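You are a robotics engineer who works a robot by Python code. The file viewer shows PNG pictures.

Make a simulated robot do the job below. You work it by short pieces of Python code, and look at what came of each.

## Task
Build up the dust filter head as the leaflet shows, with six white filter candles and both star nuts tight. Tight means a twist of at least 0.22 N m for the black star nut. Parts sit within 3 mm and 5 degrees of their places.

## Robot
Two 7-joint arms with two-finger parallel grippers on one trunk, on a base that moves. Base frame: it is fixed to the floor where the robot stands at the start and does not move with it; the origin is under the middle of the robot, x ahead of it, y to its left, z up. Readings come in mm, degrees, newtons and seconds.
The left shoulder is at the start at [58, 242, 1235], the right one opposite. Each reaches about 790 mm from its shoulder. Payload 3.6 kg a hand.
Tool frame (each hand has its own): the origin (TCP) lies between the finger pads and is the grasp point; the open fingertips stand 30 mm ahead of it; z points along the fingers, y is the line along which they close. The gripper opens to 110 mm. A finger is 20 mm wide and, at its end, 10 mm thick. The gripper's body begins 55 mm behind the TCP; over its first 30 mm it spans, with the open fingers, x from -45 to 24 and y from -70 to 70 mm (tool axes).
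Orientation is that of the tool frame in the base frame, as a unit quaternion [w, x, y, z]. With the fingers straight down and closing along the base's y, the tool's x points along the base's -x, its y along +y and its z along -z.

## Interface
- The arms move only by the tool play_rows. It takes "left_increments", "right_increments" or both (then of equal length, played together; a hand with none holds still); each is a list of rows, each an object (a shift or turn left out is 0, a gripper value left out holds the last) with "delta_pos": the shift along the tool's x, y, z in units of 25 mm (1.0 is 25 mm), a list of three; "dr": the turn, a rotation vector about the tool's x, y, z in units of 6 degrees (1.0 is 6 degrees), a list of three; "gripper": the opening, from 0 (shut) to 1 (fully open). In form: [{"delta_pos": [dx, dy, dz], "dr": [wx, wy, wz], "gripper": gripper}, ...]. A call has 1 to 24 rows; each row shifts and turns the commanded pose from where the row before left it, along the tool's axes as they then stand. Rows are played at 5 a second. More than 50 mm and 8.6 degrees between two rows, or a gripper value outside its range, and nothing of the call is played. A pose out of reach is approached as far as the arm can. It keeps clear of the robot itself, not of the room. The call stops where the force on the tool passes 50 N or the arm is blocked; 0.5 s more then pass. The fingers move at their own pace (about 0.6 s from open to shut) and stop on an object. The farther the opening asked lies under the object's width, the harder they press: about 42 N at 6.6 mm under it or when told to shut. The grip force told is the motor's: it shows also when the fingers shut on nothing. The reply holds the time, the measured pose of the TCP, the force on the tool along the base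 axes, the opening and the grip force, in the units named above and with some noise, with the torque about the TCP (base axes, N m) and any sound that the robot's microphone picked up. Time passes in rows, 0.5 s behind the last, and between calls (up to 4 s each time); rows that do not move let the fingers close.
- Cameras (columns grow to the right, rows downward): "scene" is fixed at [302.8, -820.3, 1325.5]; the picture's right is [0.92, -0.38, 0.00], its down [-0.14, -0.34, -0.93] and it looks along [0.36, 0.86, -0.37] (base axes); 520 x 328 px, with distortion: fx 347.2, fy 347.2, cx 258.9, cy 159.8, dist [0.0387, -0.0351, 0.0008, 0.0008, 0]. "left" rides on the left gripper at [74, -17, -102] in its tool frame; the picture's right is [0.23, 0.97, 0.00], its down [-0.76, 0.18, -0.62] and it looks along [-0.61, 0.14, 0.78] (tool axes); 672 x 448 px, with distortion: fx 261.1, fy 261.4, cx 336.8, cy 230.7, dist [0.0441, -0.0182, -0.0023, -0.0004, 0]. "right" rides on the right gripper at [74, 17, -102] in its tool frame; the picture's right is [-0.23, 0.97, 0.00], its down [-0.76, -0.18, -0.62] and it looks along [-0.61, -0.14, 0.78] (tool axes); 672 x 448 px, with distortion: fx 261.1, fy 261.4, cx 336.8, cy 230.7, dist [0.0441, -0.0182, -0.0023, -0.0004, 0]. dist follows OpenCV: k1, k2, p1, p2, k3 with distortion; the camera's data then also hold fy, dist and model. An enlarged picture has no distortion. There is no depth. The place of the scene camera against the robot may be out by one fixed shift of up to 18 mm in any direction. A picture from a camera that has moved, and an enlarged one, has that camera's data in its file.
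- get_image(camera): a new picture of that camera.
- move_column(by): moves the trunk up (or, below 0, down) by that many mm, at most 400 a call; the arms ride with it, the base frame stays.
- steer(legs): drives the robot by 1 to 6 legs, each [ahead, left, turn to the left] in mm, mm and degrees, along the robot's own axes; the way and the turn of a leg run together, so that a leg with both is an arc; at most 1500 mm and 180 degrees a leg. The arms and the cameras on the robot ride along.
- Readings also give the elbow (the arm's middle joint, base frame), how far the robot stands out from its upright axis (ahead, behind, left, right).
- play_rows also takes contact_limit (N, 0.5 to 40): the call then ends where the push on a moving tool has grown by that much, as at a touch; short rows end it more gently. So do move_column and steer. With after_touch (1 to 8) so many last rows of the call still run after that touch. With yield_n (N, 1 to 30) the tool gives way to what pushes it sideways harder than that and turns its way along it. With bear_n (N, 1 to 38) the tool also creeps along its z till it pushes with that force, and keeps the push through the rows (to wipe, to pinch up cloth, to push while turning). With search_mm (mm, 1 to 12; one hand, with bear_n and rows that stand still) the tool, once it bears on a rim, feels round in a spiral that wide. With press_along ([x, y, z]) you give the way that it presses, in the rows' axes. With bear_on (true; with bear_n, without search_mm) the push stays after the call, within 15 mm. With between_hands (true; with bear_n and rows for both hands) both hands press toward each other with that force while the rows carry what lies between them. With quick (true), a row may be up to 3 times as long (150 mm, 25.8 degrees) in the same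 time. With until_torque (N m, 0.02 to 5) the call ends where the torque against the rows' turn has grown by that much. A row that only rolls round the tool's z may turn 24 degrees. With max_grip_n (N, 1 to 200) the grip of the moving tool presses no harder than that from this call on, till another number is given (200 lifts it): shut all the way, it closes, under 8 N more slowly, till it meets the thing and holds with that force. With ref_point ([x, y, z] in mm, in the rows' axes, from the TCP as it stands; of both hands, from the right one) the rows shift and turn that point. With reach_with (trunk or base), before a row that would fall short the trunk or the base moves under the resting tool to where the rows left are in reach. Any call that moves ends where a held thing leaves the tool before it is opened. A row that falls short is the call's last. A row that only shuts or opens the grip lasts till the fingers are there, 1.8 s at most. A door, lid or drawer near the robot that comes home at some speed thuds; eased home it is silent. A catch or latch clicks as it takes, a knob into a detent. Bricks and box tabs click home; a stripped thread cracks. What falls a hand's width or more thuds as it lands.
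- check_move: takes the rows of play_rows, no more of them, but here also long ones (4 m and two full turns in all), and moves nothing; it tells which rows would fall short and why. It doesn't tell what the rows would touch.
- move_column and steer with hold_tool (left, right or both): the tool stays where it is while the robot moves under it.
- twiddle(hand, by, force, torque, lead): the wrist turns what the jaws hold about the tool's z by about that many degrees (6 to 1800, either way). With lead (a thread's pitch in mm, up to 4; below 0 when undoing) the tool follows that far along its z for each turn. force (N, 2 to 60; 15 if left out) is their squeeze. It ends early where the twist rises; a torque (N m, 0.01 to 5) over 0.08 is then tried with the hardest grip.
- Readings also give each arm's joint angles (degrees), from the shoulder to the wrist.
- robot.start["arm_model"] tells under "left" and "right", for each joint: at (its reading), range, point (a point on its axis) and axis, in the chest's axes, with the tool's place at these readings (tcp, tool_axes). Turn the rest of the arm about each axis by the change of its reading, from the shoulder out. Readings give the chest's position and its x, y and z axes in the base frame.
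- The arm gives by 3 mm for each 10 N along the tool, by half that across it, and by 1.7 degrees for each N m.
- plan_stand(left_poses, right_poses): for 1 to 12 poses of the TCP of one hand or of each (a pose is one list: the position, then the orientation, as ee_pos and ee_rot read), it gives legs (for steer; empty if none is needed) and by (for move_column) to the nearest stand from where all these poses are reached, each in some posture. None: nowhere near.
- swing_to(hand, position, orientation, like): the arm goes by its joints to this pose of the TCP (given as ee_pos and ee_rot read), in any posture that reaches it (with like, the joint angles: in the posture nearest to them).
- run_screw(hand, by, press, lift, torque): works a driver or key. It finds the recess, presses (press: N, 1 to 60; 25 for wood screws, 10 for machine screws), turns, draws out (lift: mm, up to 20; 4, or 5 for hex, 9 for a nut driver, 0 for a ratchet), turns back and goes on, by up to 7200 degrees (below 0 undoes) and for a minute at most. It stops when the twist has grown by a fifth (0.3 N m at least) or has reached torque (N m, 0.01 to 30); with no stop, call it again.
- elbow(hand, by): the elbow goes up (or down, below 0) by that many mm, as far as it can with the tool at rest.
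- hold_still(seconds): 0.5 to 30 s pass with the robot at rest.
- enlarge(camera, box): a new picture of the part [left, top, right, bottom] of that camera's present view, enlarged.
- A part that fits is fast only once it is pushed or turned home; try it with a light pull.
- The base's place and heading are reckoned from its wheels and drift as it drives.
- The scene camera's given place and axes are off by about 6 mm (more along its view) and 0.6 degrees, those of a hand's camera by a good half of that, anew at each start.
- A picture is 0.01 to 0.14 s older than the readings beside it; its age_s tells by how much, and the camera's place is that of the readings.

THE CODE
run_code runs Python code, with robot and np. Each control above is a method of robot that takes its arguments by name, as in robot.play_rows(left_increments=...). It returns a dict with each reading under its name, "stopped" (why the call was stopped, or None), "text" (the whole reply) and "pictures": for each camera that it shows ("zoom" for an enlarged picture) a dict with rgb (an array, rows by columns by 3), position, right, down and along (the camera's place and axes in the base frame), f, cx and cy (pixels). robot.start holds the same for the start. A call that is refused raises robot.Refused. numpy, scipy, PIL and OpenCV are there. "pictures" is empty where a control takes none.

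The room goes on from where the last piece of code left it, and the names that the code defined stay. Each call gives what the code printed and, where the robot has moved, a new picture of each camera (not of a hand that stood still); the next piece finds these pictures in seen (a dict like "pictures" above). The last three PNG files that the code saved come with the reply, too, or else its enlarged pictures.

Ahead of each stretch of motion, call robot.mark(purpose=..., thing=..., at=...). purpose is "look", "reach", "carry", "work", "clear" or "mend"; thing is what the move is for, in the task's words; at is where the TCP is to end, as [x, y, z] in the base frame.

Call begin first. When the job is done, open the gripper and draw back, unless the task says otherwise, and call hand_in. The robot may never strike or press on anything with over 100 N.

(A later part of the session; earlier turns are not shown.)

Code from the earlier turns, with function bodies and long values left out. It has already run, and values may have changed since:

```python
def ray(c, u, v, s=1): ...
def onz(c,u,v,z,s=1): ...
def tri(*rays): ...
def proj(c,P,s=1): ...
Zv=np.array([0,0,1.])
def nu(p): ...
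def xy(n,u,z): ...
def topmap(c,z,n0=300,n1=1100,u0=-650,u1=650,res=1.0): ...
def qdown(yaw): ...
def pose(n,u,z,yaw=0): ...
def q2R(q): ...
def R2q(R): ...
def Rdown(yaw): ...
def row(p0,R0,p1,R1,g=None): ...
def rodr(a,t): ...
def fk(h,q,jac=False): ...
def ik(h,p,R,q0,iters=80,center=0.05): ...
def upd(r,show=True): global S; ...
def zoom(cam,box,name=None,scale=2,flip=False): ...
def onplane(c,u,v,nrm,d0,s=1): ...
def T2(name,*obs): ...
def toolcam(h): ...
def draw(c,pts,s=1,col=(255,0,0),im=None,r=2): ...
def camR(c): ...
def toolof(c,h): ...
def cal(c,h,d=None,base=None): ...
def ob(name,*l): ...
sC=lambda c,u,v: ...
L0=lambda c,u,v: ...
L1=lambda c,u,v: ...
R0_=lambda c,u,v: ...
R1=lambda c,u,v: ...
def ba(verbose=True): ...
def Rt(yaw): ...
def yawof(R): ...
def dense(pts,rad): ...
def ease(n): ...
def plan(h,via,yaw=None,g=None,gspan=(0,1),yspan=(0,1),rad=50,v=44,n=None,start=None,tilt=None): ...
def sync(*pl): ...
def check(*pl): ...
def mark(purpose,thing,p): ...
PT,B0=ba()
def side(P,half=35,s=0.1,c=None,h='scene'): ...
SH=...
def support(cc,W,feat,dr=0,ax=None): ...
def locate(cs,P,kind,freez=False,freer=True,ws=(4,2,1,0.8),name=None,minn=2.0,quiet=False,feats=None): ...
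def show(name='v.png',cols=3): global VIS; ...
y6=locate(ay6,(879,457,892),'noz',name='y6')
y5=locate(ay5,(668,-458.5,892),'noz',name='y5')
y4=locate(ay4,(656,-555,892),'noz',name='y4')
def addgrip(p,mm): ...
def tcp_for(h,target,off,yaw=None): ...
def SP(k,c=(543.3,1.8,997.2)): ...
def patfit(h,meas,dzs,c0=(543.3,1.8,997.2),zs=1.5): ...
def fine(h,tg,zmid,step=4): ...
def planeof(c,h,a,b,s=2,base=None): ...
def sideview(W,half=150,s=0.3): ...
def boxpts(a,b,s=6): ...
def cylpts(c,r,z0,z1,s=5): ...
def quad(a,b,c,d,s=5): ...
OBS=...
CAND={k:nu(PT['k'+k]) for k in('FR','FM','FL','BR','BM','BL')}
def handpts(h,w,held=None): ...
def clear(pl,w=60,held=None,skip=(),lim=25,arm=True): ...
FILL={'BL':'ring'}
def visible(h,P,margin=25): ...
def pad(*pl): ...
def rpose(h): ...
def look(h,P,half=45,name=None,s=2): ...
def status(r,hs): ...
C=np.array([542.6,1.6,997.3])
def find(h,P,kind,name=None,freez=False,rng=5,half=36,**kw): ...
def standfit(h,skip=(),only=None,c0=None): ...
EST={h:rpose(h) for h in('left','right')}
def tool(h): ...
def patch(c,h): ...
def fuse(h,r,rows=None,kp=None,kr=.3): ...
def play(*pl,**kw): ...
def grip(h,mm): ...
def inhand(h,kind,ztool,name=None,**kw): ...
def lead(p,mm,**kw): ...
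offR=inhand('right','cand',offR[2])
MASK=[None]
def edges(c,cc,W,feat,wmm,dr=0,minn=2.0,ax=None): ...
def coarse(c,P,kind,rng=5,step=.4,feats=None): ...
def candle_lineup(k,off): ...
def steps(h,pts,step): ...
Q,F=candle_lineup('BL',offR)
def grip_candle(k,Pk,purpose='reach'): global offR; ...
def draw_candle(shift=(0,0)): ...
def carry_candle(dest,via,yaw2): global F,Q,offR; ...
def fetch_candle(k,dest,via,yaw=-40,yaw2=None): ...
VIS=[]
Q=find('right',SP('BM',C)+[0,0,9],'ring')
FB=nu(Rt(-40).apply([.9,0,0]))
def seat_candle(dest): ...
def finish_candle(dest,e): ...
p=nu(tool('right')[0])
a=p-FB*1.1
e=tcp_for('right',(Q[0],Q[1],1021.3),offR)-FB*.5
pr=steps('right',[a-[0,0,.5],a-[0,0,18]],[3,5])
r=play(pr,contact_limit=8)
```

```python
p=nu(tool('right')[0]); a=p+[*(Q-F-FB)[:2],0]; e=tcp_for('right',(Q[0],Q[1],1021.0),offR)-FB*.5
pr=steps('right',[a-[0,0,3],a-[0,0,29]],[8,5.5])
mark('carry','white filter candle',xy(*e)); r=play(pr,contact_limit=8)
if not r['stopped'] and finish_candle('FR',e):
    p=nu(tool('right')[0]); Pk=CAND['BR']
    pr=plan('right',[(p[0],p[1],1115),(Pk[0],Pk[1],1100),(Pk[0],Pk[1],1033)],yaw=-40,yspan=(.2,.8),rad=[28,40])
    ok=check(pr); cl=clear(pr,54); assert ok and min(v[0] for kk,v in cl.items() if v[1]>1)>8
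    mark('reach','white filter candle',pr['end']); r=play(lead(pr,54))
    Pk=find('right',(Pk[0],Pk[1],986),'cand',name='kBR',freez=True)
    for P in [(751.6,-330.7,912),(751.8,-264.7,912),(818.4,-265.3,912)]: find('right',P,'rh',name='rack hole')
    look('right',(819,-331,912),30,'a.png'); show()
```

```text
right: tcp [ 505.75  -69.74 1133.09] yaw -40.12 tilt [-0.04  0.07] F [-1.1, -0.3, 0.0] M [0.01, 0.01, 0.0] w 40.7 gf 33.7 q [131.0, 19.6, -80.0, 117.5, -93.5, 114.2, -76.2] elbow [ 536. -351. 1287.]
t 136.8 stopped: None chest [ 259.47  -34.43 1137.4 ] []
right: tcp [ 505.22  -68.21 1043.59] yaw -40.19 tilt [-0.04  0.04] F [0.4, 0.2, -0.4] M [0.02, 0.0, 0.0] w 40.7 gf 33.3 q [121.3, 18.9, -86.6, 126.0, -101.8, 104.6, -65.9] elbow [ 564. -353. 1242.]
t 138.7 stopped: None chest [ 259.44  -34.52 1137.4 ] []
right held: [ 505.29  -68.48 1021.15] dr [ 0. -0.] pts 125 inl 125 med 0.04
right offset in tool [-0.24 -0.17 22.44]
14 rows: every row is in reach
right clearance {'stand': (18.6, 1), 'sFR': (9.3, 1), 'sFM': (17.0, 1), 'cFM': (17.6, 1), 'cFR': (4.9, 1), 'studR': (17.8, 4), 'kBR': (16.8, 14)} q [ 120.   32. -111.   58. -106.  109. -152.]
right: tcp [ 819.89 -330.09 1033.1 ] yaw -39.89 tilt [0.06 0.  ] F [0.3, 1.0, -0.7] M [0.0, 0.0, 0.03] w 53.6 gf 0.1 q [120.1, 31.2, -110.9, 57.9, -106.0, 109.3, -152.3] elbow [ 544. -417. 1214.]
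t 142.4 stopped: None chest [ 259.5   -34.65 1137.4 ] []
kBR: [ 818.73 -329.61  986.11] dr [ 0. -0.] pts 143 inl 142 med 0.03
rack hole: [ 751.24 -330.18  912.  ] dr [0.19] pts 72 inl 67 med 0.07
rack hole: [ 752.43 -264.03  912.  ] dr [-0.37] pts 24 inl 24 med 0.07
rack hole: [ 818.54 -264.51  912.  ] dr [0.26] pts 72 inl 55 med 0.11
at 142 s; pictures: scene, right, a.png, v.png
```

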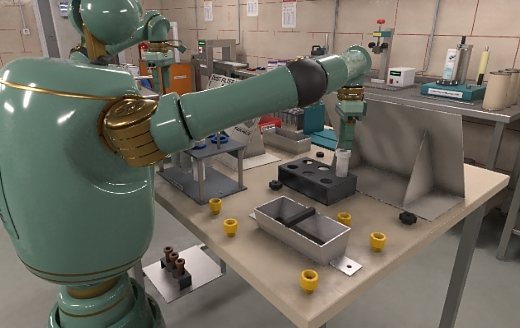

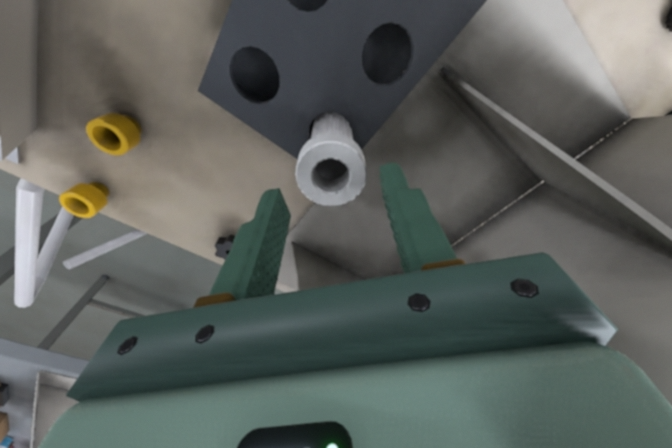

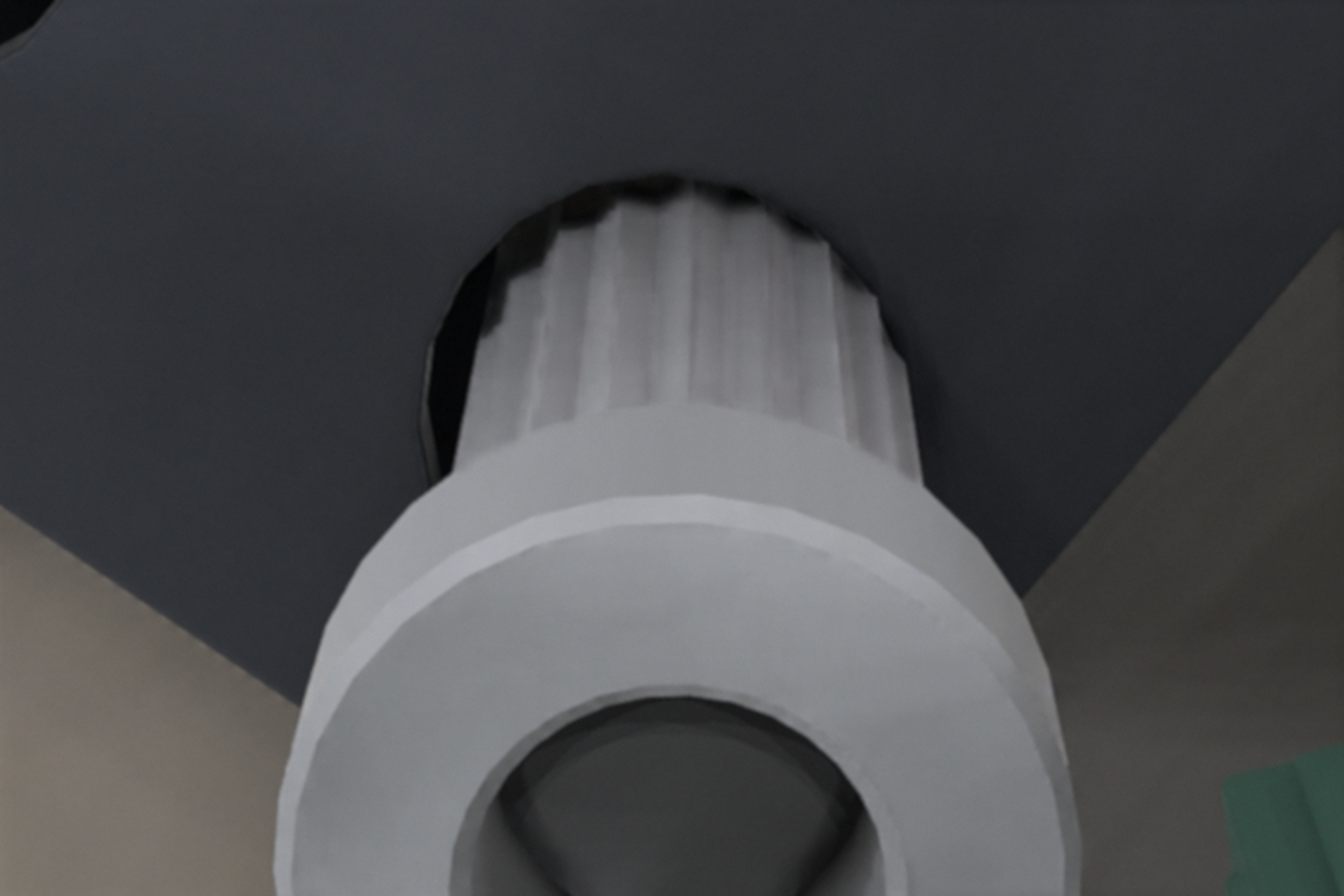

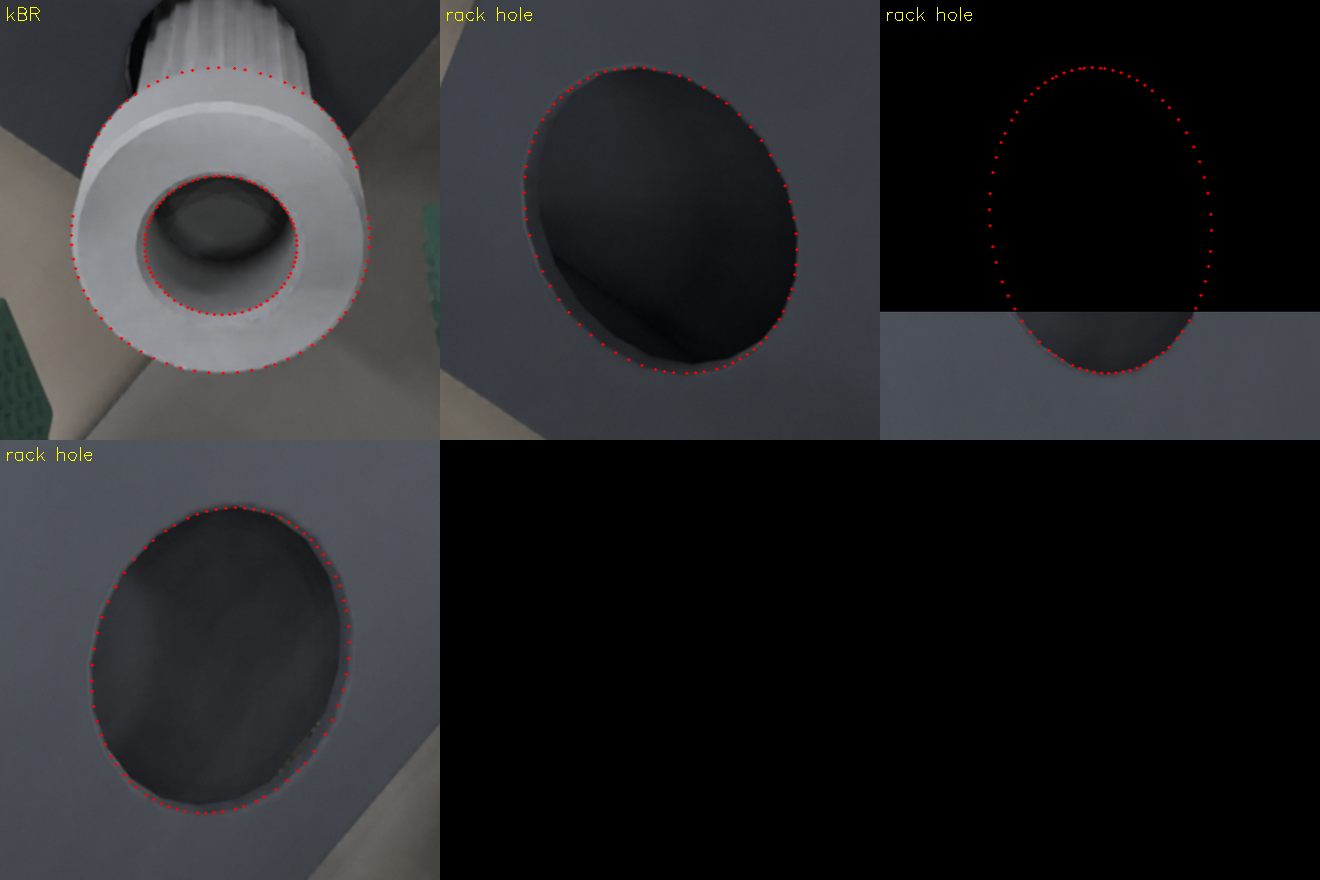

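```python
for yw in (-40,-25):
    pe=plan('right',[(580.4,-68.6,1039)],start=(xy(580.4,-68.6,1100),Rt(yw)),yaw=yw); clear(pe,54,arm=False)
grip_candle('BR',Pk)
r=draw_candle((-1.0,-1.15)); assert not r['stopped']
carry_candle('BR',[(660,-120)],-25); FB=nu(Rt(-25).apply([.9,0,0]))
```

```text
right clearance {'studR': (17.0, 2), 'cBM': (17.1, 2), 'stand': (10.0, 2), 'sBR': (2.3, 2), 'sBM': (13.8, 2)} q 
right clearance {'studR': (16.0, 1), 'cBM': (11.4, 2), 'stand': (10.0, 2), 'sBR': (2.3, 2), 'sBM': (8.0, 2)} q 
right: tcp [ 818.66 -329.65 1004.11] yaw -39.84 tilt [ 0.08 -0.  ] F [-0.5, 0.8, 0.5] M [0.0, 0.01, 0.02] w 41.2 gf 33.8 q [117.2, 32.4, -110.2, 60.3, -106.2, 105.6, -149.0] elbow [ 547. -423. 1197.]
t 144.0 stopped: None chest [ 259.5   -34.65 1137.4 ] []
right held: [ 818.43 -329.69  987.46] dr [-0.  0.] pts 121 inl 114 med 0.04
right offset in tool [ 0.15 -0.15 16.64]
right: tcp [ 817.6  -330.85 1064.66] yaw -39.84 tilt [0.09 0.01] F [-0.2, 0.2, -0.3] M [0.0, -0.01, 0.0] w 41.2 gf 33.0 q [123.9, 30.4, -112.2, 56.2, -105.7, 113.5, -155.5] elbow [ 539. -417. 1235.]
t 146.9 stopped: None chest [ 259.44  -34.52 1137.4 ] []
15 rows: every row is in reach
right clearance {'sBR': (11.5, 15), 'stand': (20.9, 15)} q [ 137.   19.  -90.  101.  -93.  116. -110.]
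right: tcp [ 579.94  -68.66 1160.88] yaw -25.13 tilt [ 0.03 -0.04] F [0.0, 0.9, -0.3] M [0.01, 0.01, -0.02] w 40.5 gf 30.8 q [134.5, 18.3, -87.4, 101.1, -96.4, 118.5, -109.8] elbow [ 529. -351. 1303.]
t 150.5 stopped: None chest [ 259.72  -35.65 1138.8 ] []
right held: [ 579.79  -68.78 1144.27] dr [-0.  0.] pts 122 inl 122 med 0.04
right offset in tool [ 0.1  -0.16 16.61]
ring BR: [ 579.97  -67.32 1006.3 ] dr [-0.  0.] pts 66 inl 62 med 0.09
foot: [ 579.7   -69.47 1022.27] dr [-0.  0.] pts 60 inl 53 med 0.09
foot off the axis [-0.12 -0.6 ] ring - foot [0.27 2.14]
at 151 s; pictures: scene, right, v.png
```

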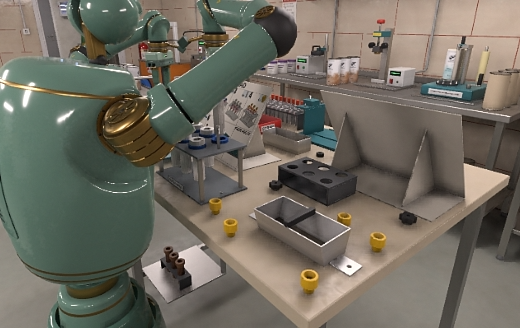

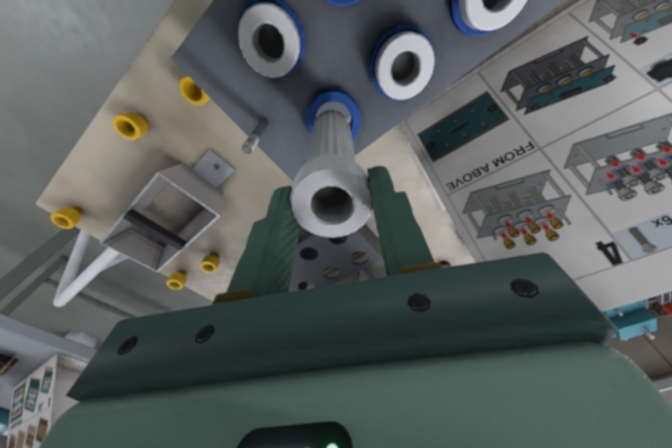

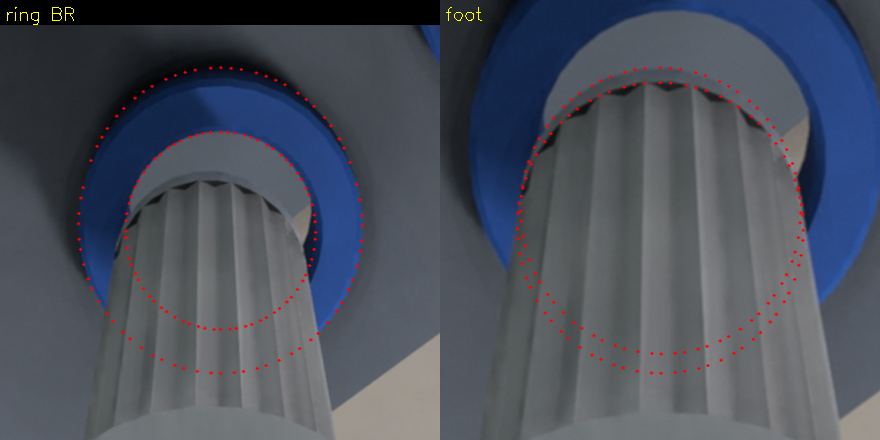

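```python
if seat_candle('BR'):
    mark('clear','white filter candle',EST['right'][0]+Zv*100)
    r=play(grip('right',54))
    r=upd(robot.move_column(by=100),False)
    for h in('left','right'): fuse(h,r)
    status(r,['left','right'])
    Cc,m=standfit('right'); show()
    zoom('scene',[150,110,250,200],'a.png')
```

```text
right: tcp [ 580.85  -66.59 1127.06] yaw -24.96 tilt [ 0.04 -0.04] F [-0.6, 0.0, -1.0] M [-0.01, 0.0, 0.0] w 40.5 gf 30.3 q [130.6, 18.5, -88.1, 104.9, -98.1, 114.6, -105.8] elbow [ 539. -349. 1285.]
t 152.4 stopped: None chest [ 259.72  -35.65 1138.8 ] []
right: tcp [ 581.04  -67.07 1039.01] yaw -24.94 tilt [ 0.04 -0.07] F [0.4, -2.2, 1.7] M [-0.05, -0.01, -0.02] w 40.5 gf 30.9 q [120.9, 19.2, -92.5, 112.5, -104.6, 105.2, -96.4] elbow [ 562. -352. 1236.]
t 154.2 stopped: None chest [ 259.7   -36.07 1138.8 ] []
right held: [ 580.85  -67.16 1022.49] dr [0. 0.] pts 122 inl 122 med 0.04
right offset in tool [ 0.16 -0.15 16.53]
right: tcp [ 580.82  -66.78 1038.98] yaw -24.94 tilt [0.03 0.02] F [-0.3, 0.1, -0.2] M [0.0, 0.0, -0.01] w 53.7 gf 0.1 q [120.6, 19.3, -92.4, 112.2, -104.3, 105.0, -96.6] elbow [ 563. -358. 1234.]
t 154.9 stopped: None chest [ 259.72  -35.65 1138.8 ] []
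left: tcp [ 599.91  329.98 1223.51] yaw 124.84 tilt [0.06 0.08] F [0.0, -0.1, 0.4] M [0.0, -0.01, -0.01] w 60.0 gf 0.1 q [126.8, 67.7, -93.9, 105.2, -127.4, 142.1, -69.9] elbow [ 377.  484. 1305.]
right: tcp [ 581.47  -66.48 1139.05] yaw -24.89 tilt [-0.13 -0.11] F [0.7, 0.0, 0.0] M [0.02, 0.02, 0.02] w 53.7 gf 0.1 q [120.3, 18.4, -98.9, 106.5, -99.1, 99.4, -101.1] elbow [ 524. -347. 1355.]
t 156.6 stopped: None chest [ 228.84  -34.45 1235.9 ] []
FR: [ 505.25  -67.98 1020.3 ] dr [0.1  0.05] pts 144 inl 144 med 0.02 
BR: [ 581.17  -67.32 1020.3 ] dr [0.08 0.02] pts 144 inl 144 med 0.02 
BM: [ 581.73    2.76 1020.3 ] dr [0.12 0.04] pts 144 inl 144 med 0.03 
stand centre [543.61   2.84 997.62] res [ 0.1 -1.  -0.1  0.1  0.   0.1]
at 157 s; pictures: scene, right, left, v.png, a.png
```

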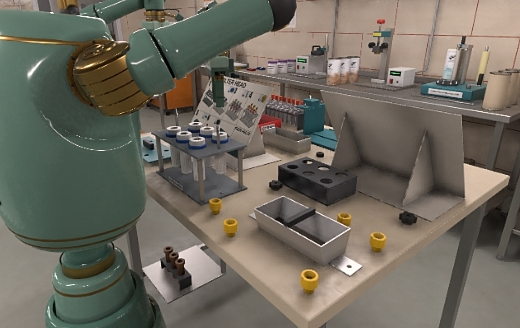

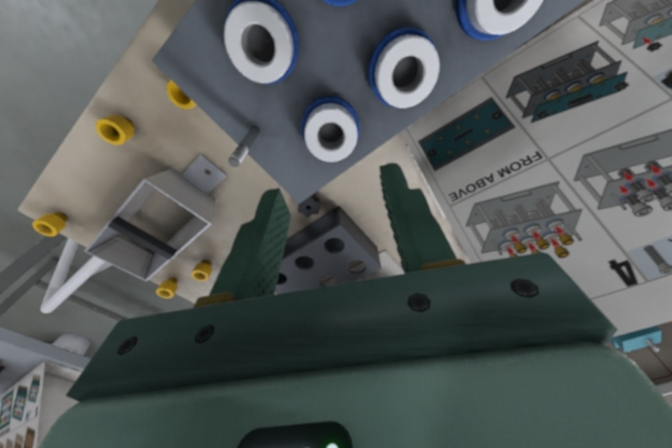

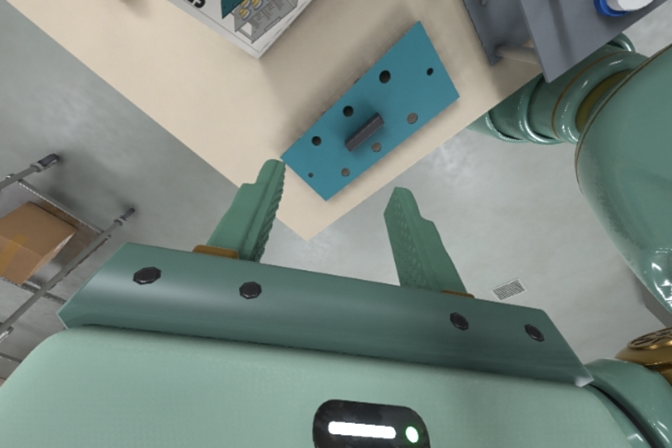

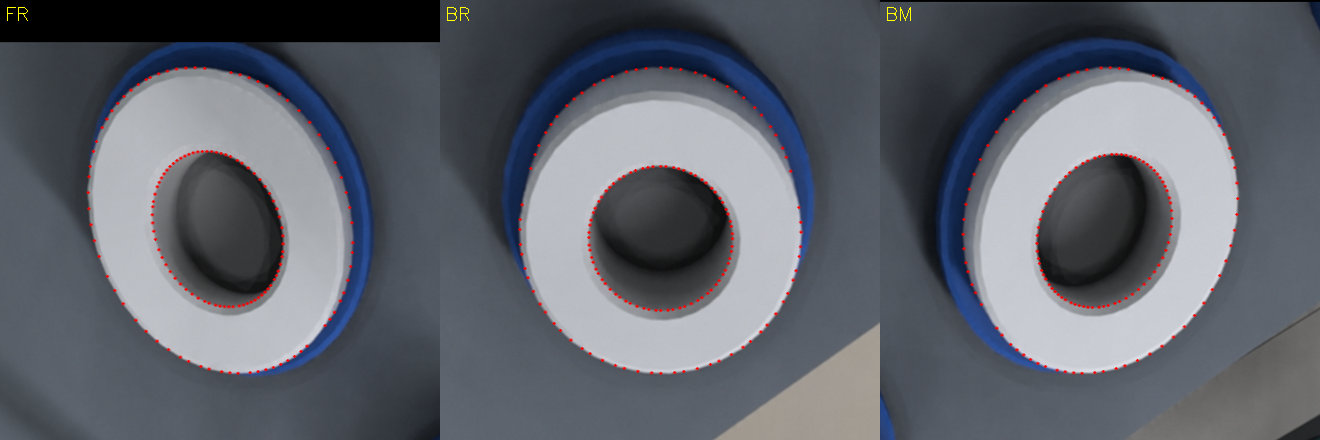

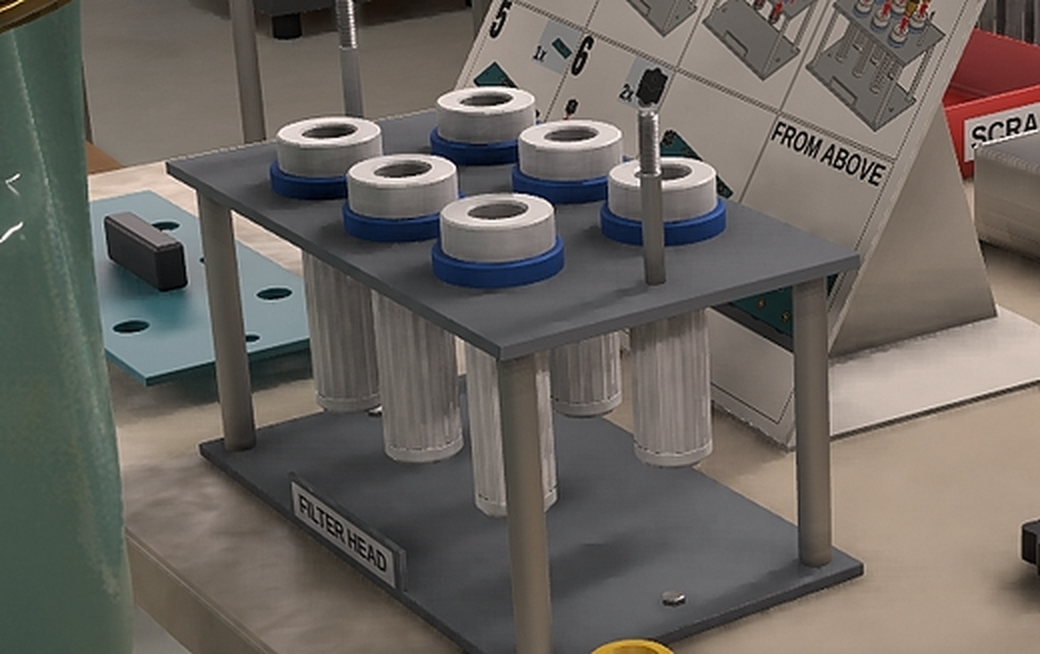

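```python
C=np.array([543.0,2.0,997.3])
NOZ=dict(y1=nu(PT['y1']),y2=nu(PT['y2']),y3=nu(PT['y3']),y4=y4,y5=y5,y6=y6)
OFF={}
def reach_noz(h,k,via,yaw,w=46,yspan=(.15,.75),release=None,rad=45):
    Pk=NOZ[k]; p=nu(tool(h)[0]); O=OBS.pop(k)
    pr=plan(h,via+[(Pk[0],Pk[1],1000),(Pk[0],Pk[1],940)],yaw=yaw,yspan=yspan,rad=rad,g=None if release else w)
    ok=check(pr); cl=clear(pr,w)
    pe=plan(h,[(Pk[0],Pk[1],906)],start=pr['poses'][-1]); cl2=clear(pe,w,arm=False)
    if not(ok and min([25]+[v[0] for v in cl.values() if v[1]>1]+[v[0] for v in cl2.values()])>8): OBS[k]=O; raise RuntimeError('not clear')
    mark('reach','yellow nozzle',pr['end']); r=play(lead(pr,release) if release else pr); assert not r['stopped']
    NOZ[k]=find(h,(Pk[0],Pk[1],892),'noz',name=k,freez=True); assert abs(NOZ[k][2]-892)<3
def grip_noz(h,k):
    Pk=NOZ[k]
    pr=addgrip(plan(h,[(Pk[0],Pk[1],Pk[2]+14.5)],v=18),0)
    mark('reach','yellow nozzle',pr['end']); r=play(pr,max_grip_n=25); assert 28<r[h+'_grip_width']<33
    OFF[h]=inhand(h,'noz',14.5); VIS.pop()
def carry_noz(h,dest,via,yaw,yspan=(.25,.85)):
    global Q
    tg=tcp_for(h,SP(dest,C)+[0,0,23+35+12],OFF[h],yaw)
    pr=plan(h,via+[(tg[0],tg[1],1130),tg],yaw=yaw,yspan=yspan,rad=[60]*len(via)+[30])
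    ok=check(pr); cl=clear(pr,32,held=(16,14,50)); assert ok and min([25]+[v[0] for v in cl.values()])>8
    mark('carry','yellow nozzle',pr['end']); r=play(pr); assert not r['stopped']
    line_noz(h,dest)
def line_noz(h,dest):
    global Q
    OFF[h]=inhand(h,'noz',OFF[h][2])
    MASK[0]=0.2; Q=find(h,SP(dest,C)+[0,0,23],'cand',name='candle '+dest,feats=SH['cand'][:1]); MASK[0]=None
    p,R=tool(h); print('candle - nozzle',(Q-nu(p+R.apply(OFF[h])))[:2])
    Cc,m=standfit(h,skip=(dest,)); print('by pattern',SP(dest,Cc)); show()
reach_noz('right','y5',[(640,-300,1110)],-40,rad=70)
grip_noz('right','y5')
p=nu(tool('right')[0])
carry_noz('right','FL',[(p[0],p[1],1010),(610,-250,1130)],-40)
```

```text
14 rows: every row is in reach
right clearance {} q [  97.   64. -110.   89. -113.   84. -140.]
right clearance {'hopper': (23.6, 1)} q 
right: tcp [ 666.26 -459.75  939.3 ] yaw -39.95 tilt [ 0.1  -0.03] F [-0.2, 0.1, 0.6] M [0.01, 0.02, 0.03] w 45.7 gf 0.0 q [103.3, 61.8, -120.1, 88.4, -108.1, 78.8, -138.1] elbow [ 415. -540. 1241.]
t 159.8 stopped: None chest [ 227.05  -34.84 1237.7 ] []
y5: [ 669.11 -459.87  892.38] dr [-0.  0.] pts 143 inl 134 med 0.04
right: tcp [ 668.71 -459.68  906.99] yaw -39.91 tilt [-0.04  0.03] F [0.0, -0.3, 1.2] M [-0.02, 0.01, 0.02] w 30.5 gf 23.4 q [98.1, 60.2, -119.2, 85.4, -106.9, 73.8, -137.1] elbow [ 421. -534. 1229.]
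t 161.6 stopped: None chest [ 226.86  -34.79 1237.7 ] []
right held: [ 669.26 -460.64  892.17] dr [-0.  0.] pts 129 inl 124 med 0.05
right offset in tool [-1.05 -0.39 14.82]
19 rows: every row is in reach
right clearance {'studR': (16.6, 13), 'cFL': (11.8, 19)} q [ 110.   -7.  -95.   98. -107.   98.  -67.]
right: tcp [ 504.27   72.71 1083.88] yaw -39.94 tilt [-0.02  0.03] F [-0.3, -0.4, -0.1] M [-0.01, -0.02, -0.02] w 30.5 gf 23.2 q [113.5, -7.2, -97.1, 98.4, -102.1, 93.9, -65.8] elbow [ 542. -214. 1322.]
t 165.8 stopped: None chest [ 226.91  -34.28 1237.2 ] []
right held: [ 504.87   71.74 1069.19] dr [ 0. -0.] pts 125 inl 114 med 0.08
right offset in tool [-1.09 -0.36 14.69]
candle FL: [ 505.04   71.42 1020.3 ] dr [-0.13] pts 40 inl 40 med 0.03
candle - nozzle [ 0.17 -0.32]
FM: [ 500.1    4.7 1020.3] dr [-0.82 -0.47] pts 36 inl 26 med 0.19 DROPPED
BL: [ 580.57   72.68 1020.3 ] dr [-0.11 -0.06] pts 92 inl 91 med 0.04 
stand centre [542.17   2.9  997.3 ] res [0. 0.]
by pattern [504.57  73.12 997.3 ]
at 166 s; pictures: scene, right, v.png
```

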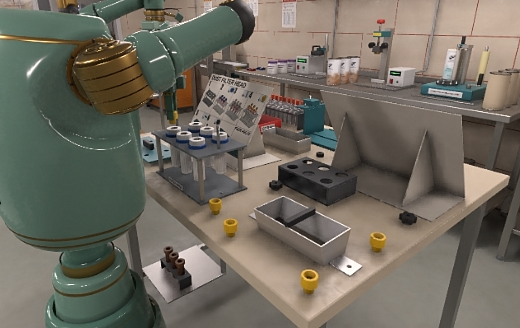

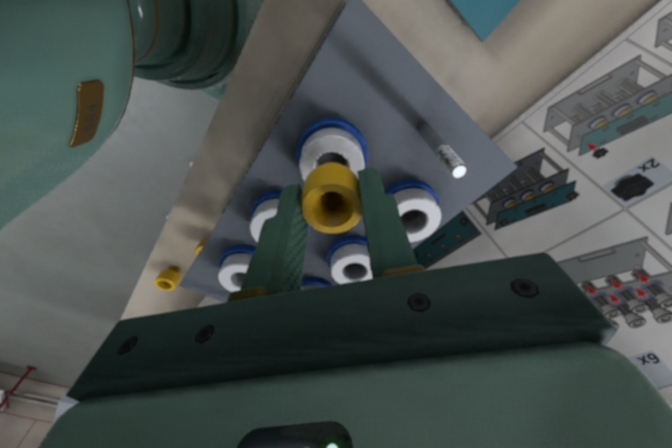

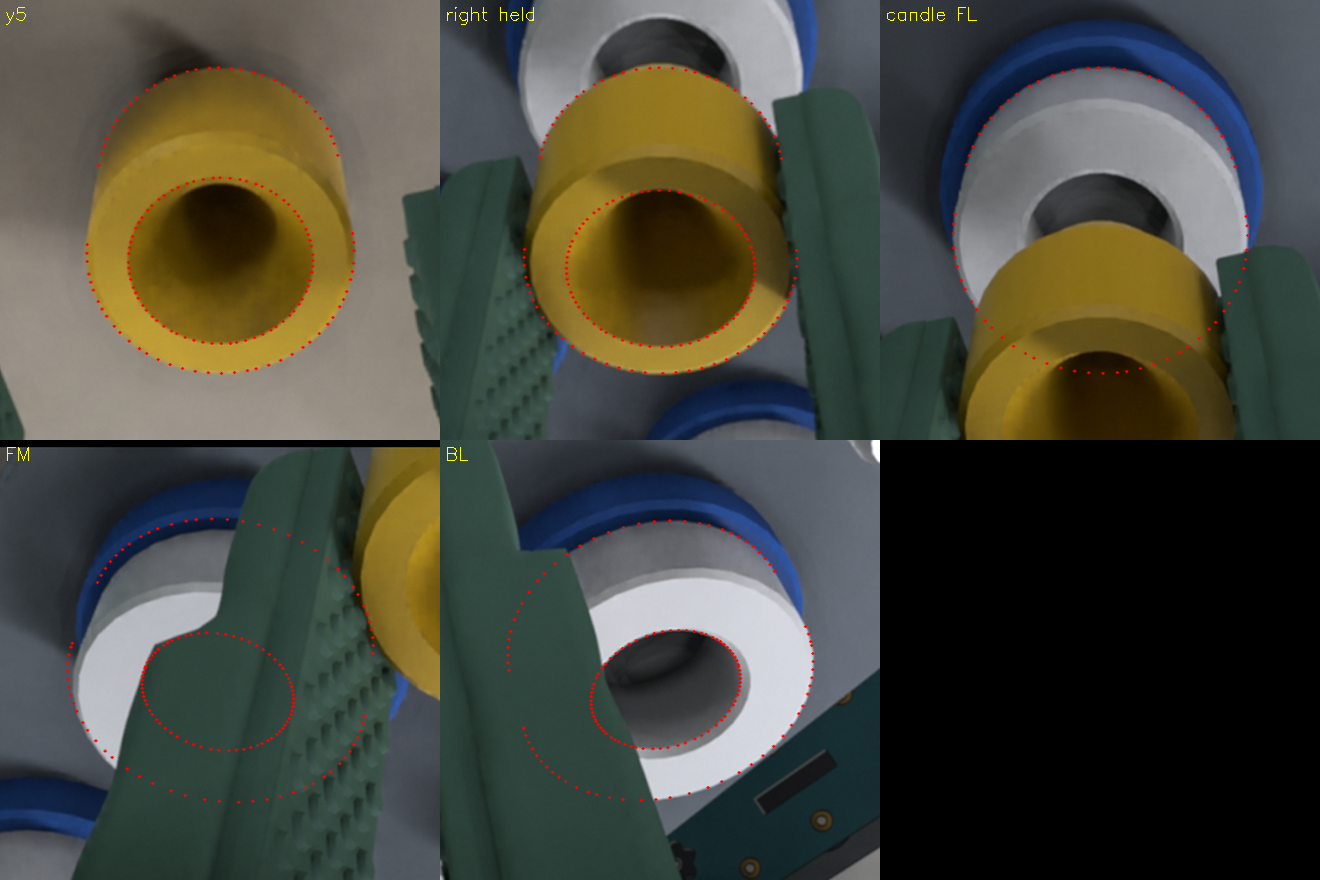

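```python
def line_noz(h,dest):
    global Q
    OFF[h]=inhand(h,'noz',OFF[h][2])
    MASK[0]=0.2; Q0=find(h,SP(dest,C)+[0,0,23],'cand',name='candle '+dest,feats=SH['cand'][:1]); VIS.pop()
    MASK[0]=-0.05; Q1=find(h,Q0,'cand',name='candle '+dest,freez=True,rng=1); MASK[0]=None
    Q=(Q0+Q1)/2 if abs(Q1[2]-Q0[2])<3.5 else Q0
    p,R=tool(h); print('candle - nozzle',(Q-nu(p+R.apply(OFF[h])))); show()
def seat_noz(h,dest):
    tg=tcp_for(h,Q+[0,0,21.5],OFF[h]); p=nu(tool(h)[0])
    pr=steps(h,[(tg[0],tg[1],p[2]-5),tg],[6,4.5])
    mark('carry','yellow nozzle',pr['end']); r=play(pr,contact_limit=8)
    p,R=tool(h); o=inhand(h,'noz',OFF[h][2]); VIS.pop(); top=nu(p+R.apply(o))[2]
    good=top-Q[2]<24; print('nozzle top over candle',top-Q[2])
    if good: FILL[dest]='noz'; OBS['n'+dest]=cylpts(SP(dest,C),16,1021,1041.5)
    return good
line_noz('right','FL')
seat_noz('right','FL')
```

```text
right held: [ 504.83   71.78 1069.29] dr [ 0. -0.] pts 124 inl 113 med 0.08
right offset in tool [-1.03 -0.36 14.59]
candle FL: [ 505.04   71.42 1020.3 ] dr [-0.13] pts 40 inl 40 med 0.03
candle FL: [ 505.32   71.01 1019.05] dr [-0.  0.] pts 70 inl 70 med 0.02
candle - nozzle [  0.35  -0.56 -49.62]
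right: tcp [ 504.72   72.07 1055.38] yaw -40.10 tilt [-0.03  0.02] F [0.2, 0.1, -0.1] M [0.02, -0.02, 0.0] w 30.5 gf 24.1 q [110.4, -7.8, -99.9, 98.7, -104.4, 91.0, -63.4] elbow [ 540. -209. 1308.]
t 167.7 stopped: None chest [ 227.17  -34.46 1237.2 ] []
right held: [ 505.36   71.02 1040.64] dr [ 0. -0.] pts 123 inl 118 med 0.07
right offset in tool [-1.17 -0.4  14.74]
nozzle top over candle 20.969686190868515
at 168 s; pictures: scene, right, v.png
```

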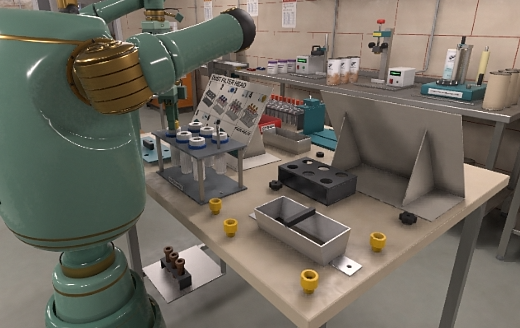

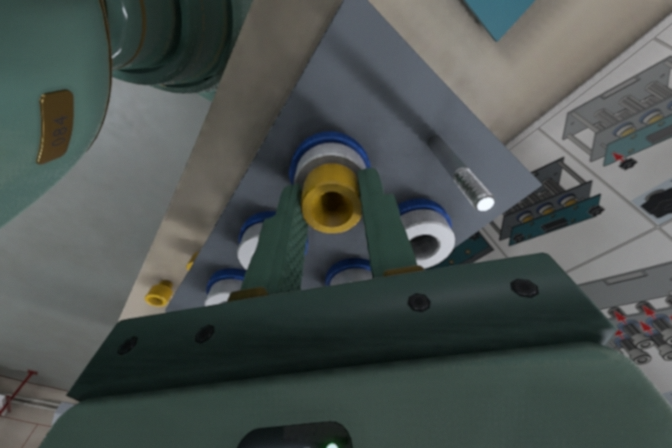

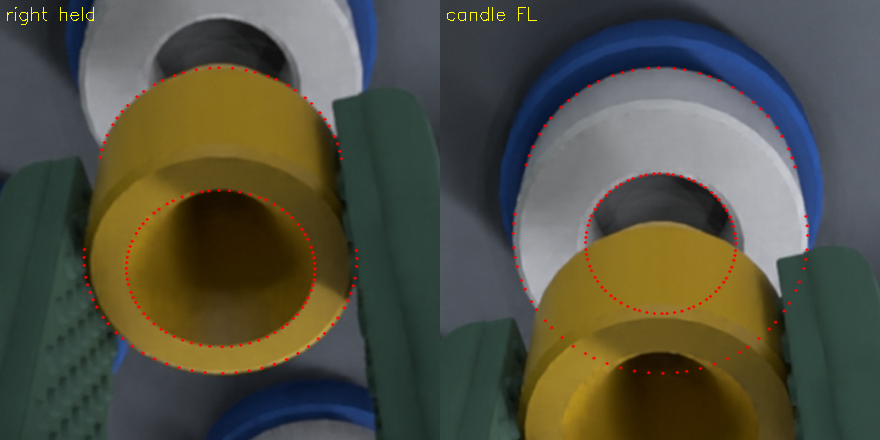

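```python
p=nu(tool('right')[0])
reach_noz('right','y4',[(p[0],p[1],1125),(610,-230,1125)],-60,release=46,rad=[35,90,45])
grip_noz('right','y4'); p=nu(tool('right')[0])
carry_noz('right','BM',[(p[0],p[1],1010),(620,-300,1130)],-45)
```

```text
20 rows: every row is in reach
right clearance {'studL': (22.1, 1), 'sFL': (20.9, 1), 'cFL': (7.1, 1), 'cFM': (20.6, 1), 'nFL': (6.6, 1)} q [  94.   69. -108.   76. -110.   84. -138.]
right clearance {} q 
right: tcp [ 654.76 -559.2   937.83] yaw -60.04 tilt [ 0.05 -0.02] F [-0.5, -0.2, -0.1] M [-0.01, 0.0, 0.01] w 45.2 gf 0.1 q [102.1, 67.2, -120.7, 75.9, -103.4, 78.7, -136.4] elbow [ 387. -555. 1239.]
t 172.5 stopped: None chest [ 225.64  -35.36 1239.6 ] []
y4: [ 655.74 -559.33  891.96] dr [-0.  0.] pts 144 inl 143 med 0.04
right: tcp [ 655.11 -559.24  906.27] yaw -60.05 tilt [-0.02  0.03] F [-0.9, 0.0, 0.3] M [0.02, 0.0, -0.02] w 30.9 gf 24.2 q [96.5, 65.4, -119.6, 72.9, -100.7, 73.4, -135.8] elbow [ 395. -554. 1224.]
t 174.6 stopped: None chest [ 225.42  -35.4  1239.6 ] []
right held: [ 655.06 -559.96  893.31] dr [ 0. -0.] pts 134 inl 127 med 0.05
right offset in tool [-0.61 -0.41 12.96]
19 rows: every row is in reach
right clearance {'cBM': (10.0, 19), 'sBM': (23.8, 19)} q [ 108.    6.  -97.   97. -109.  100.  -76.]
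right: tcp [ 581.51    4.01 1081.48] yaw -45.08 tilt [0.02 0.01] F [-0.3, 0.1, -0.3] M [-0.01, -0.01, -0.03] w 30.9 gf 24.1 q [112.3, 5.3, -100.4, 97.4, -103.4, 95.1, -74.7] elbow [ 546. -278. 1319.]
t 178.9 stopped: None chest [ 227.87  -34.57 1236.8 ] []
right held: [ 581.7     3.21 1068.28] dr [-0.  0.] pts 126 inl 118 med 0.05
right offset in tool [-0.71 -0.44 13.2 ]
candle BM: [ 581.3     1.87 1020.3 ] dr [-0.05] pts 39 inl 39 med 0.02
candle BM: [ 581.44    1.58 1019.39] dr [-0.  0.] pts 69 inl 68 med 0.03
candle - nozzle [ -0.33  -1.48 -48.44]
at 179 s; pictures: scene, right, v.png
```

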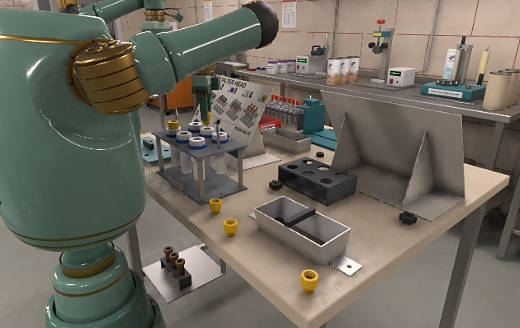

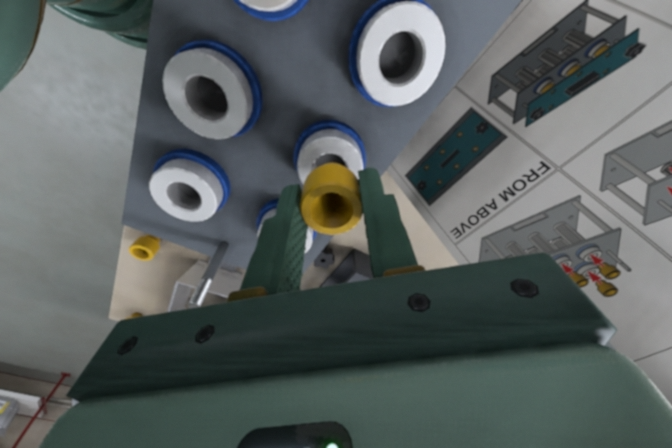

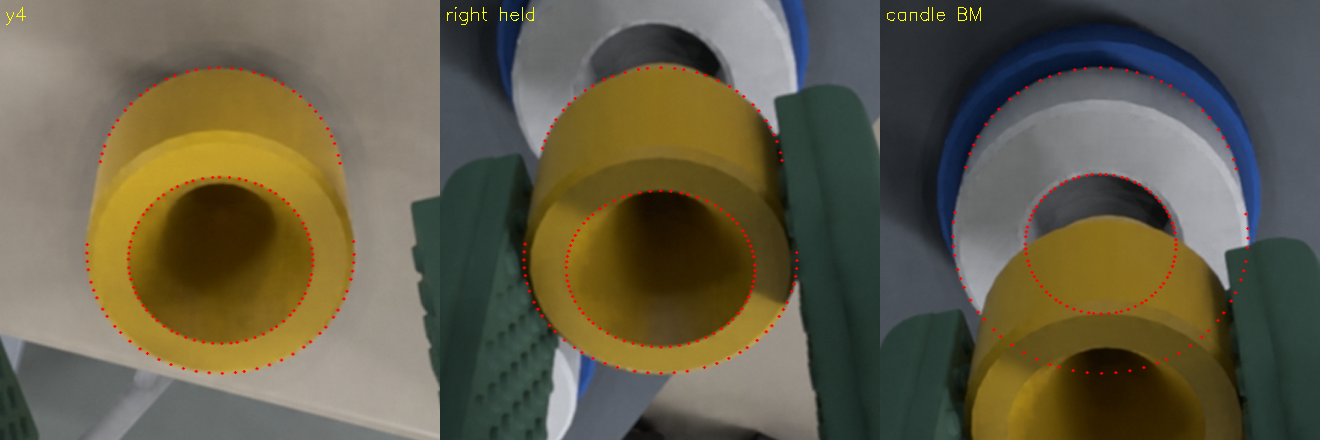

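```python
if seat_noz('right','BM'):
    p=nu(tool('right')[0])
    reach_noz('right','y3',[(p[0],p[1],1125),(520,-240,1125)],-55,release=46,rad=[35,90,45])
    grip_noz('right','y3'); p=nu(tool('right')[0])
    carry_noz('right','FM',[(p[0],p[1],1010),(490,-290,1130)],-45)
```

```text
right: tcp [ 581.28    2.45 1054.45] yaw -45.10 tilt [0.02 0.01] F [-0.2, 0.3, 0.5] M [0.01, -0.02, -0.03] w 30.9 gf 24.5 q [109.5, 5.4, -102.4, 98.2, -105.5, 92.4, -72.7] elbow [ 549. -279. 1302.]
t 180.6 stopped: None chest [ 228.07  -34.94 1236.8 ] []
right held: [ 581.48    1.67 1041.35] dr [ 0. -0.] pts 125 inl 120 med 0.06
right offset in tool [-0.69 -0.41 13.1 ]
nozzle top over candle 21.503830209401258
18 rows: every row is in reach
right clearance {'sBM': (19.9, 1), 'cBL': (21.3, 1), 'cBM': (6.0, 1), 'cBR': (22.8, 1), 'nBM': (6.5, 1)} q [  94.  107. -109.  119. -124.   84. -136.]
right clearance {'hopper': (20.9, 1)} q 
right: tcp [ 450.29 -546.75  940.36] yaw -54.90 tilt [ 0.03 -0.02] F [-0.5, -0.4, 0.6] M [0.0, 0.04, -0.02] w 45.9 gf 0.1 q [111.4, 109.1, -121.3, 119.5, -130.8, 93.2, -140.6] elbow [ 170. -580. 1196.]
t 185.1 stopped: None chest [ 227.11  -34.65 1234.7 ] []
y3: [ 450.14 -550.17  892.82] dr [-0.  0.] pts 144 inl 138 med 0.04
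right: tcp [ 450.24 -550.46  907.22] yaw -54.82 tilt [-0.06  0.03] F [-0.4, 0.1, 0.8] M [-0.02, 0.03, 0.0] w 30.6 gf 23.1 q [106.1, 105.7, -125.2, 115.7, -127.2, 80.8, -135.3] elbow [ 183. -585. 1211.]
t 187.3 stopped: None chest [ 225.96  -36.39 1238.4 ] []
right held: [ 449.22 -549.67  892.48] dr [-0.  0.] pts 135 inl 128 med 0.05
right offset in tool [ 1.22 -0.39 14.74]
19 rows: every row is in reach
right clearance {'cFM': (11.7, 19)} q [ 105.    6.  -91.  112. -114.  104.  -63.]
right: tcp [ 506.63    1.44 1082.87] yaw -45.09 tilt [0.04 0.01] F [0.4, -0.1, -0.2] M [0.03, 0.03, -0.03] w 30.6 gf 23.5 q [103.6, 6.2, -89.9, 112.0, -116.5, 106.6, -63.5] elbow [ 554. -283. 1277.]
t 191.6 stopped: None chest [ 225.91  -35.86 1238.9 ] []
right held: [ 505.52    2.01 1068.37] dr [ 0. -0.] pts 124 inl 117 med 0.07
right offset in tool [ 1.2  -0.38 14.5 ]
candle FM: [ 502.46    1.95 1020.3 ] dr [0.06] pts 41 inl 41 med 0.03
candle FM: [ 502.39    2.01 1020.31] dr [-0.  0.] pts 70 inl 68 med 0.02
candle - nozzle [ -3.09  -0.04 -48.07]
at 192 s; pictures: scene, right, v.png
```

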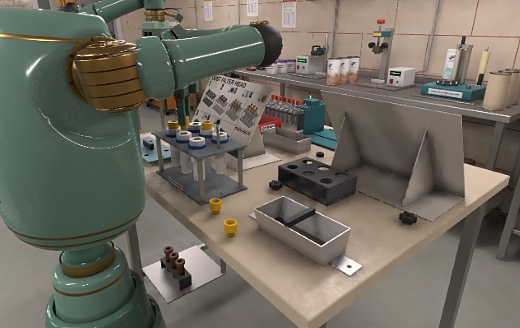

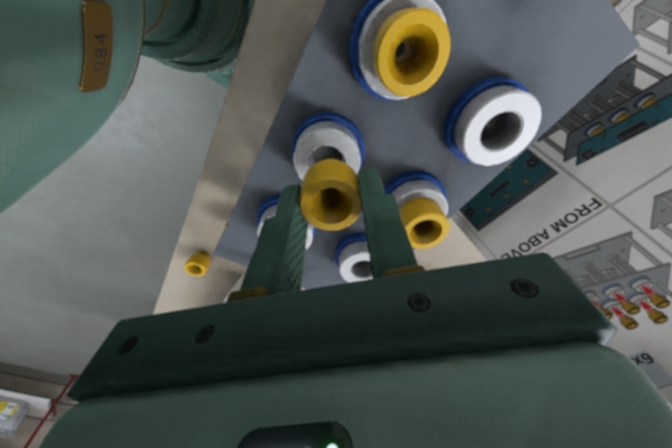

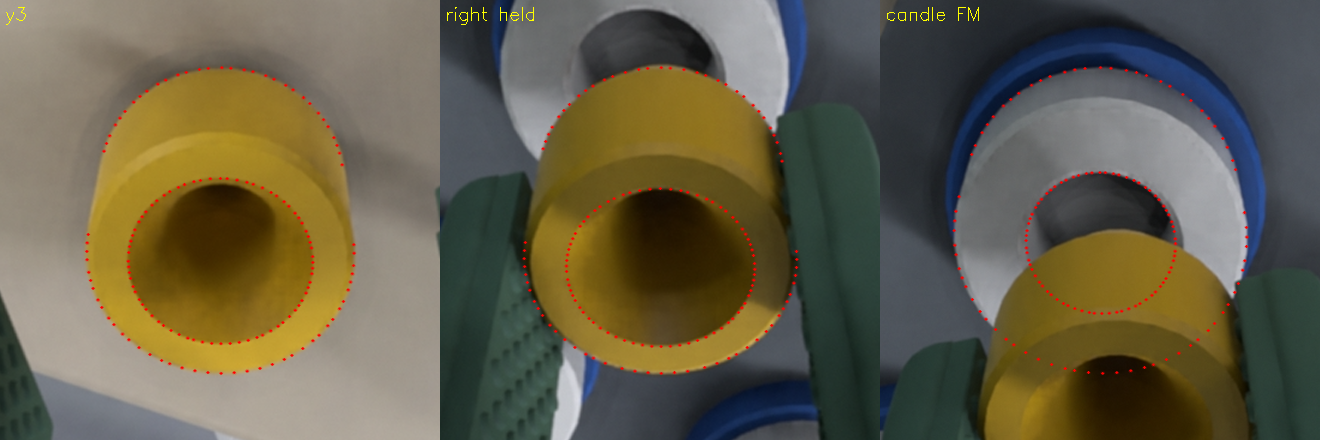

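```python
if seat_noz('right','FM'):
    p=nu(tool('right')[0]); Pk=NOZ['y1']; O=OBS.pop('y1')
    for yw in (50,60,70):
        pr=plan('right',[(p[0],p[1],1125),(515,-222,1125),(485,-212,1010),(Pk[0],Pk[1]-1,940)],yaw=yw,yspan=(.12,.7),rad=[35,70,40])
        check(pr); clear(pr,46)
        pe=plan('right',[(Pk[0],Pk[1],906)],start=pr['poses'][-1],yaw=yw); clear(pe,46,arm=False)
```

```text
right: tcp [ 503.77    1.48 1056.06] yaw -45.09 tilt [0.01 0.03] F [-0.7, -0.2, 0.6] M [-0.04, -0.02, -0.04] w 30.6 gf 23.7 q [100.9, 5.9, -92.5, 112.8, -118.9, 104.2, -61.2] elbow [ 557. -282. 1263.]
t 193.3 stopped: None chest [ 225.98  -35.98 1238.8 ] []
right held: [ 502.66    2.03 1041.53] dr [ 0. -0.] pts 123 inl 117 med 0.06
right offset in tool [ 1.17 -0.39 14.53]
nozzle top over candle 21.22844242302085
18 rows: every row is in reach
right clearance {'sFM': (21.5, 1), 'cFL': (22.5, 1), 'cFM': (7.5, 1), 'cFR': (22.8, 1), 'nFM': (5.8, 1), 'stand': (15.0, 18)} q [ 105.   40. -126.  139. -132.   77. -150.]
right clearance {'stand': (14.2, 1), 'legs': (24.1, 1)} q 
19 rows: right hand would fall short: row 14, 15 (row 14: joint 7 at its end (1 is at the shoulder); short by 3.0 mm and 2.0 degrees; another posture of the arm reaches the last pose; with reach_with the robot looks for a place from which the rows are in reach)
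right clearance {'sFM': (21.6, 1), 'cFL': (22.6, 1), 'cFM': (7.6, 1), 'cFR': (22.8, 1), 'nFM': (5.8, 1), 'stand': (21.7, 19)} q [ 111.   35. -133.  139. -128.   69. -155.]
right clearance {'stand': (16.4, 1)} q 
21 rows: right hand would fall short: row 15, 16, 17 (row 15: joint 7 at its end (1 is at the shoulder); short by 16.0 mm and 7.0 degrees; another posture of the arm reaches the last pose; with reach_with the robot looks for a place from which the rows are in reach)
right clearance {'sFM': (21.4, 1), 'cFL': (22.5, 1), 'cFM': (7.4, 1), 'cFR': (22.7, 1), 'nFM': (5.8, 1), 'stand': (20.0, 21)} q [ 118.   29. -141.  139. -124.   59. -158.]
right clearance {'stand': (14.2, 1), 'legs': (20.6, 1)} q
at 193 s; pictures: scene, right, 535_zoom.png
```

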